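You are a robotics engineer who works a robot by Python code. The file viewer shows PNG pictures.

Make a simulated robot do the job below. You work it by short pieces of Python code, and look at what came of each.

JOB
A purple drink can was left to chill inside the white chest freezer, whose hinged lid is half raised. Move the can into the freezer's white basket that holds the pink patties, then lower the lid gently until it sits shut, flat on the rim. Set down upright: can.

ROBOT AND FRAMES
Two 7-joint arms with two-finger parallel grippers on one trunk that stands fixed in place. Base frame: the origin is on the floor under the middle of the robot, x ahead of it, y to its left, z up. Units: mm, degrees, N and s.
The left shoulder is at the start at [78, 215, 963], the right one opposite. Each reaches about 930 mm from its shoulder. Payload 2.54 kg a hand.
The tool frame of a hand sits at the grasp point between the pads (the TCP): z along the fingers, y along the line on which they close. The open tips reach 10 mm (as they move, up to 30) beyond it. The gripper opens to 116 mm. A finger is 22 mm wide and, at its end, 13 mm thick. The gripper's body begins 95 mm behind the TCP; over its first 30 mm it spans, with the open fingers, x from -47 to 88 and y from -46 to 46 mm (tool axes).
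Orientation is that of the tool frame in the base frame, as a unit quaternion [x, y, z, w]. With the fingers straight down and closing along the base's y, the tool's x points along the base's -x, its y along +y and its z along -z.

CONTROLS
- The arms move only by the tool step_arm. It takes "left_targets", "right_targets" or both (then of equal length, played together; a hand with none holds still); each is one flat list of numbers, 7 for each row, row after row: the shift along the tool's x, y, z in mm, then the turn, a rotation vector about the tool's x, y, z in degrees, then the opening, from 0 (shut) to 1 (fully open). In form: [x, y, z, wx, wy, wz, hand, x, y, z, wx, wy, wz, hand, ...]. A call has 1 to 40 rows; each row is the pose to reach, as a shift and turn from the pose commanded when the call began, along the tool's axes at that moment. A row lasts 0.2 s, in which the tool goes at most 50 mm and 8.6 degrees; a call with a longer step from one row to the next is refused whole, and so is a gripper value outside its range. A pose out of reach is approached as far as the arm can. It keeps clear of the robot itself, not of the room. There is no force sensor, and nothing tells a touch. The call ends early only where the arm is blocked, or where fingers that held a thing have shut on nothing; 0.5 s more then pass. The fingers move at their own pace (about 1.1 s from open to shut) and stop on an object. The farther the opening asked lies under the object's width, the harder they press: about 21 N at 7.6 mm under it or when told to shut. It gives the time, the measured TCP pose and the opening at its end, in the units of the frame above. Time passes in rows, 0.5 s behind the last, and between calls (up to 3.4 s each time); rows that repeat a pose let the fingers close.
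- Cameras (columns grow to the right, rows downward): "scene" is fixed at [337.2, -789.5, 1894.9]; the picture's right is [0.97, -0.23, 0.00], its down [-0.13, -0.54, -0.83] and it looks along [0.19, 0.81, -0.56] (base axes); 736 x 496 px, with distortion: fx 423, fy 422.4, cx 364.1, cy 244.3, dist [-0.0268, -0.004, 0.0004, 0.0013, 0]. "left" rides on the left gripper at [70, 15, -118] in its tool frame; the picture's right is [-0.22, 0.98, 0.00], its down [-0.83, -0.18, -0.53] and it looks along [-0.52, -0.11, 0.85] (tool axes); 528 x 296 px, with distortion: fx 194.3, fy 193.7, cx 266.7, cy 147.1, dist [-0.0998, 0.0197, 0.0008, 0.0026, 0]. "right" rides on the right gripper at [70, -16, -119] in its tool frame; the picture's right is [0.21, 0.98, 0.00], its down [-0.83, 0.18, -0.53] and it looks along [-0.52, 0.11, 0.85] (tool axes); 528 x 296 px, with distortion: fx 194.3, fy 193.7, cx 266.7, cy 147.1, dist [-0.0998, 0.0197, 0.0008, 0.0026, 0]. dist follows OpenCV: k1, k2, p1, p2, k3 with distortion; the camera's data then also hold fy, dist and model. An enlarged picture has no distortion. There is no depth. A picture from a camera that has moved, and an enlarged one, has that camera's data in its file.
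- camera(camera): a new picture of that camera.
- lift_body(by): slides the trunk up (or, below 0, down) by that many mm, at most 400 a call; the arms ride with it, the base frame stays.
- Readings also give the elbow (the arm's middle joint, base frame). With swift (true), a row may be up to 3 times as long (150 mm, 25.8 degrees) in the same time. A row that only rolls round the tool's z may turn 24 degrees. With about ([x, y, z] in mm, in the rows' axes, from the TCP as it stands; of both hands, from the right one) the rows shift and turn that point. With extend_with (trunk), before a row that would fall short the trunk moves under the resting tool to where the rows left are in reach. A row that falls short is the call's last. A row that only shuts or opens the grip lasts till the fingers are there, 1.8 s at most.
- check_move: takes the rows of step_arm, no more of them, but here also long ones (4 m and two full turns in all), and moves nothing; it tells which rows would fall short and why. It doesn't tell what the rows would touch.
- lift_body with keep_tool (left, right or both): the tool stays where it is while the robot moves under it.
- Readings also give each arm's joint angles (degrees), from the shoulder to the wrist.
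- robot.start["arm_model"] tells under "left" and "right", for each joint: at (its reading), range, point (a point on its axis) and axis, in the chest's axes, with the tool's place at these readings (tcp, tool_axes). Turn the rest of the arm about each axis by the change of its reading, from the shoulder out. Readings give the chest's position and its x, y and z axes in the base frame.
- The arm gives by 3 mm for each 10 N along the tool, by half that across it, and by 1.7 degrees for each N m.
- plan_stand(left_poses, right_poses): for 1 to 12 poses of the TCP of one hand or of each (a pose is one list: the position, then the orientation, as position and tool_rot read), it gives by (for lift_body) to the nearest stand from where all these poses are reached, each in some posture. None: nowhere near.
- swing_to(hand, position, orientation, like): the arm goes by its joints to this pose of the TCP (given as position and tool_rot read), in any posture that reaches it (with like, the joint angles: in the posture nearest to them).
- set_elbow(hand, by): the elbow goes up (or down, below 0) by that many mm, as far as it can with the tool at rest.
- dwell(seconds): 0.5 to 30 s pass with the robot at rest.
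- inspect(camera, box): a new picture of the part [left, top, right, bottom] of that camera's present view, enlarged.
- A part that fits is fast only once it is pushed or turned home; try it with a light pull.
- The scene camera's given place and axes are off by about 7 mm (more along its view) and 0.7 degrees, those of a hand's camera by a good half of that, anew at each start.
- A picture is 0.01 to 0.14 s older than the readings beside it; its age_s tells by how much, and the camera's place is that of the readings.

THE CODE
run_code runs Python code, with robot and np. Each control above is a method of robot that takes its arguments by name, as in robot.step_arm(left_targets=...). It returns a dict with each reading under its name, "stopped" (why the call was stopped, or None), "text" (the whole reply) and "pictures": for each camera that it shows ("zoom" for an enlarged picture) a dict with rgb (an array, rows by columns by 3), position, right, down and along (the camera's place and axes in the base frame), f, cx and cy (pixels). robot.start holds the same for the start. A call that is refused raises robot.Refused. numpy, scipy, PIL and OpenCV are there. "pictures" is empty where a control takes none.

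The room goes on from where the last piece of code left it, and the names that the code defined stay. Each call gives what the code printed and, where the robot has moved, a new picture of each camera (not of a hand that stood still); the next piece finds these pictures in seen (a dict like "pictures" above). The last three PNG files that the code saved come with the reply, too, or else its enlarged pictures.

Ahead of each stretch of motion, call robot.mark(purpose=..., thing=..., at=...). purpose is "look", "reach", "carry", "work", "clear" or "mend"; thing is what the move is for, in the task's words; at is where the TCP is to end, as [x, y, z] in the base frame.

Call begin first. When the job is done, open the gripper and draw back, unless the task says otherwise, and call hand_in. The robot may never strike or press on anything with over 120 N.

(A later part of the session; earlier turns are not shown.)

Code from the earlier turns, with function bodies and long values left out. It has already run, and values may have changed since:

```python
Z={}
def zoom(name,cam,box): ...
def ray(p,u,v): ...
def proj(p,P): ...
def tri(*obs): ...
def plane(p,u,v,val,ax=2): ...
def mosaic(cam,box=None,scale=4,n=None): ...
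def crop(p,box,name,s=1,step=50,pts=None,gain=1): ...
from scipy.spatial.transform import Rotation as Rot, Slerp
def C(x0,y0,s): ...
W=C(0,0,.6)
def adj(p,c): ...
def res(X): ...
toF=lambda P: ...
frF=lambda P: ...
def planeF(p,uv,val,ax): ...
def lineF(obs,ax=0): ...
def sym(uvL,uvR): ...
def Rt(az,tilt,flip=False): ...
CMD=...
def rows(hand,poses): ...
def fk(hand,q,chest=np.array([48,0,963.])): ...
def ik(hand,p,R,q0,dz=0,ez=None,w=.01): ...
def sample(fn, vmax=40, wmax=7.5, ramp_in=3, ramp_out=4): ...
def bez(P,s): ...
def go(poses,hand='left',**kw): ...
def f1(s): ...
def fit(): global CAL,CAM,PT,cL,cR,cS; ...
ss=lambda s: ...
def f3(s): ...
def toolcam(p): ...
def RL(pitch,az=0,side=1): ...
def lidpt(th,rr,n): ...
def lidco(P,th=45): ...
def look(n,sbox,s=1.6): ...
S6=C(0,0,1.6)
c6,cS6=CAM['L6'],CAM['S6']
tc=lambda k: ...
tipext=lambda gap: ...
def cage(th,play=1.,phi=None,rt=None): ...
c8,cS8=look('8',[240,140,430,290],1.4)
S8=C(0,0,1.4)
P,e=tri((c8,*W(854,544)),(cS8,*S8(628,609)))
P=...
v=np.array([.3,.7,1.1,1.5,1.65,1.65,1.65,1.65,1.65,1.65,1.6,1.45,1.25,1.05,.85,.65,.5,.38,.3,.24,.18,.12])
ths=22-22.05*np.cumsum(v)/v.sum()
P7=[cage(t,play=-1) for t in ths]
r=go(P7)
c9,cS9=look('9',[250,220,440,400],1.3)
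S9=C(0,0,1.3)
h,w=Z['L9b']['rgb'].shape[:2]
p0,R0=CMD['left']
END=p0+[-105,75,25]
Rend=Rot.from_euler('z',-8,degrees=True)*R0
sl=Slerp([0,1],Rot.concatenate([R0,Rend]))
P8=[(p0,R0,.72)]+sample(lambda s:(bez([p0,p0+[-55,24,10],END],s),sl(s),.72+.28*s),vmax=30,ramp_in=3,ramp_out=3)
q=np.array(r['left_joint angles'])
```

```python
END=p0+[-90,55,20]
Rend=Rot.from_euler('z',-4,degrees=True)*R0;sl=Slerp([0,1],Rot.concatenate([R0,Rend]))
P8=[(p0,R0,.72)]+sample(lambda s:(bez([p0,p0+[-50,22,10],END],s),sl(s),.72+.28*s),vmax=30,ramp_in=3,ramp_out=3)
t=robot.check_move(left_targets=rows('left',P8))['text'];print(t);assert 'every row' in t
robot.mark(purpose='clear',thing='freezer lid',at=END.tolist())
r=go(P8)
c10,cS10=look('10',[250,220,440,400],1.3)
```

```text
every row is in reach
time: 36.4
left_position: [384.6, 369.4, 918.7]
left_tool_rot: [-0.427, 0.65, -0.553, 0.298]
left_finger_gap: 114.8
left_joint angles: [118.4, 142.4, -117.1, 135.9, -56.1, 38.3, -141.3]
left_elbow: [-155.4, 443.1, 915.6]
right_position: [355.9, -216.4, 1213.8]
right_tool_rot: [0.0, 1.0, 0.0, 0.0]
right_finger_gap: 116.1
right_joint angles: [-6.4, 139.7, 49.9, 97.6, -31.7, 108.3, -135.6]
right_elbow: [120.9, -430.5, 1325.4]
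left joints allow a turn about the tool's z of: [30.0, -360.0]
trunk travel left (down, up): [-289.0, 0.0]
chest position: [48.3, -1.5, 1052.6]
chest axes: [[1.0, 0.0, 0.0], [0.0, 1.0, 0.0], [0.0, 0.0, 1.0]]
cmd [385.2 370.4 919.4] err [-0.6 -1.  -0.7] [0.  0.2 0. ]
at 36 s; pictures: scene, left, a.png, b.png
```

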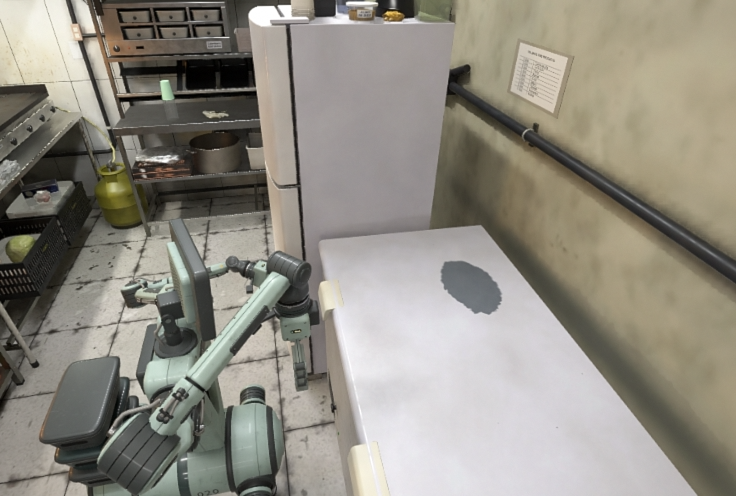

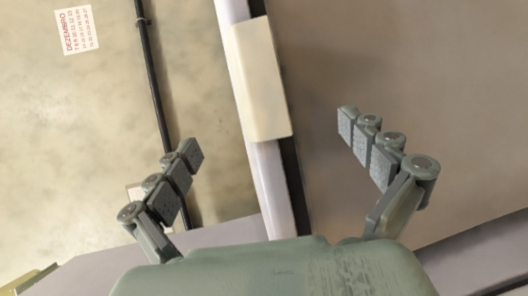

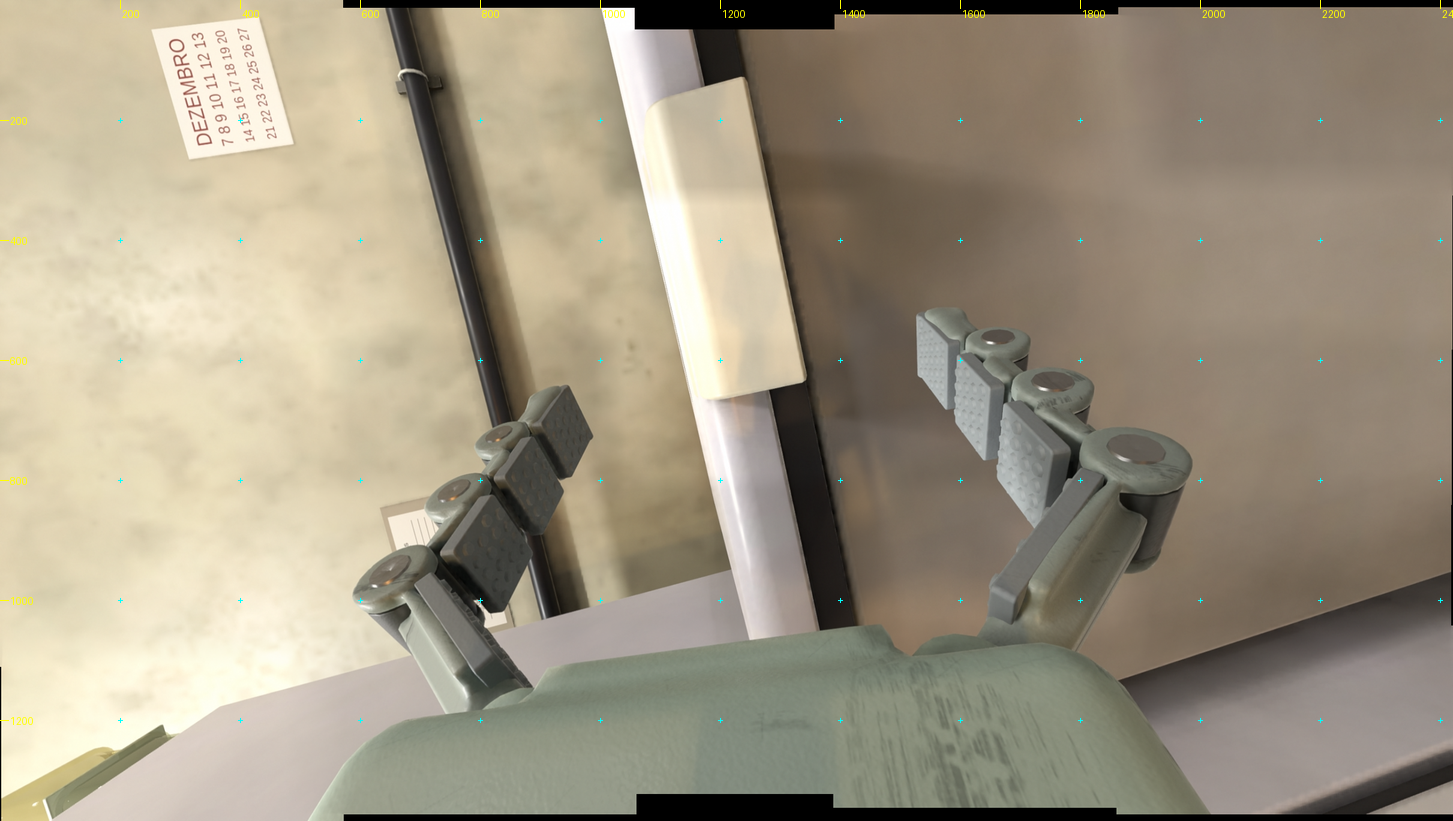

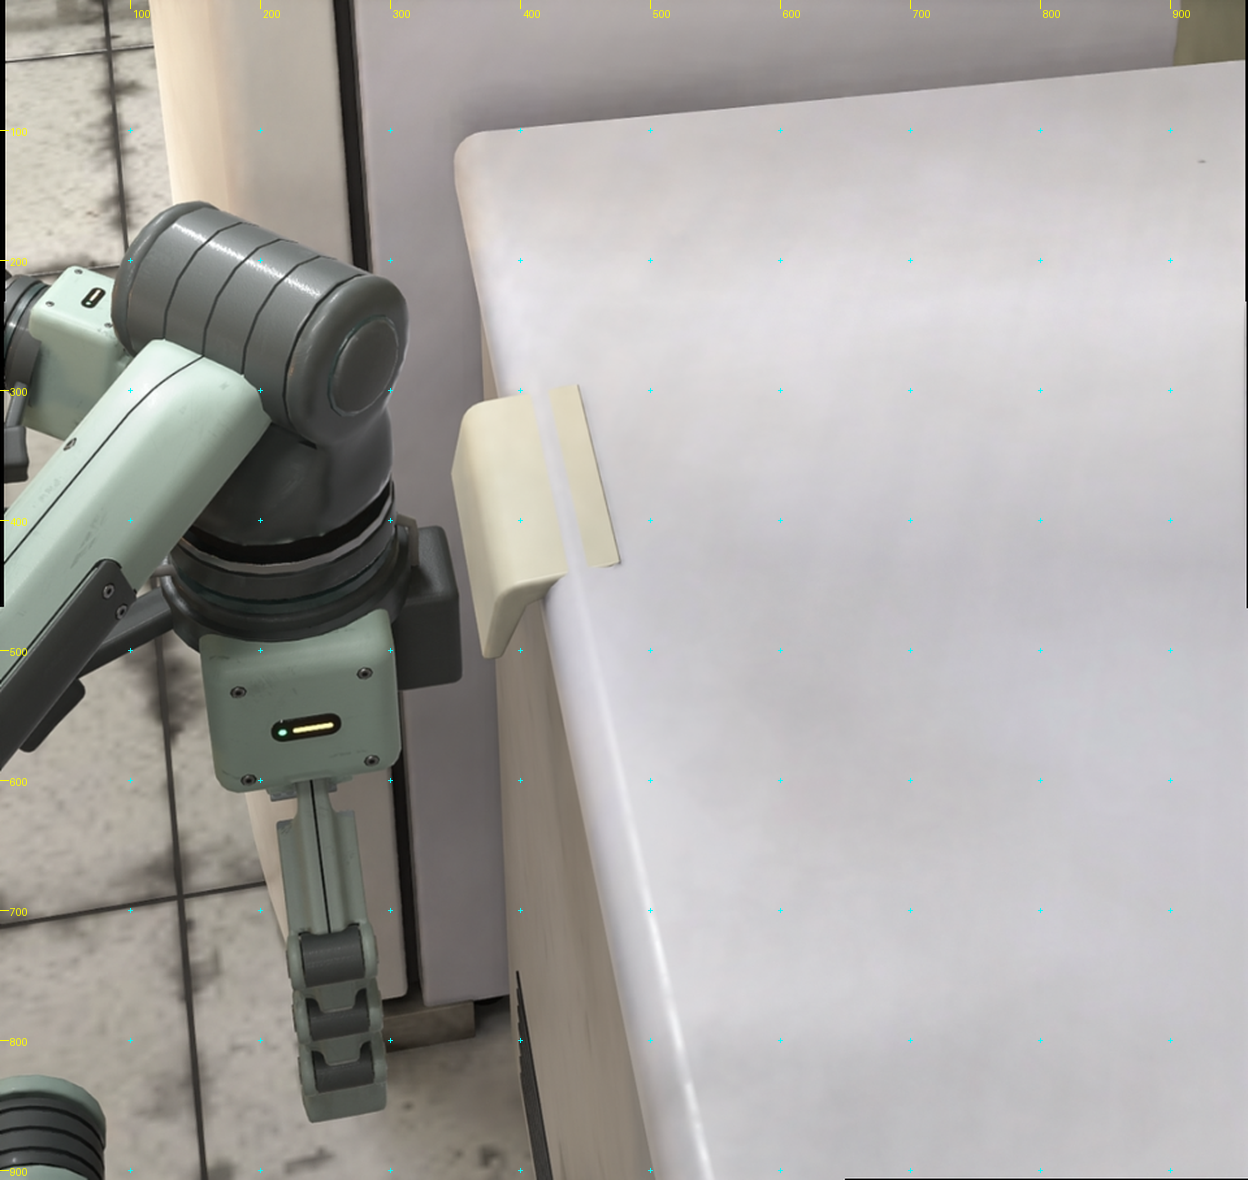

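Request:
hand_in()

```text
Handed in.
```

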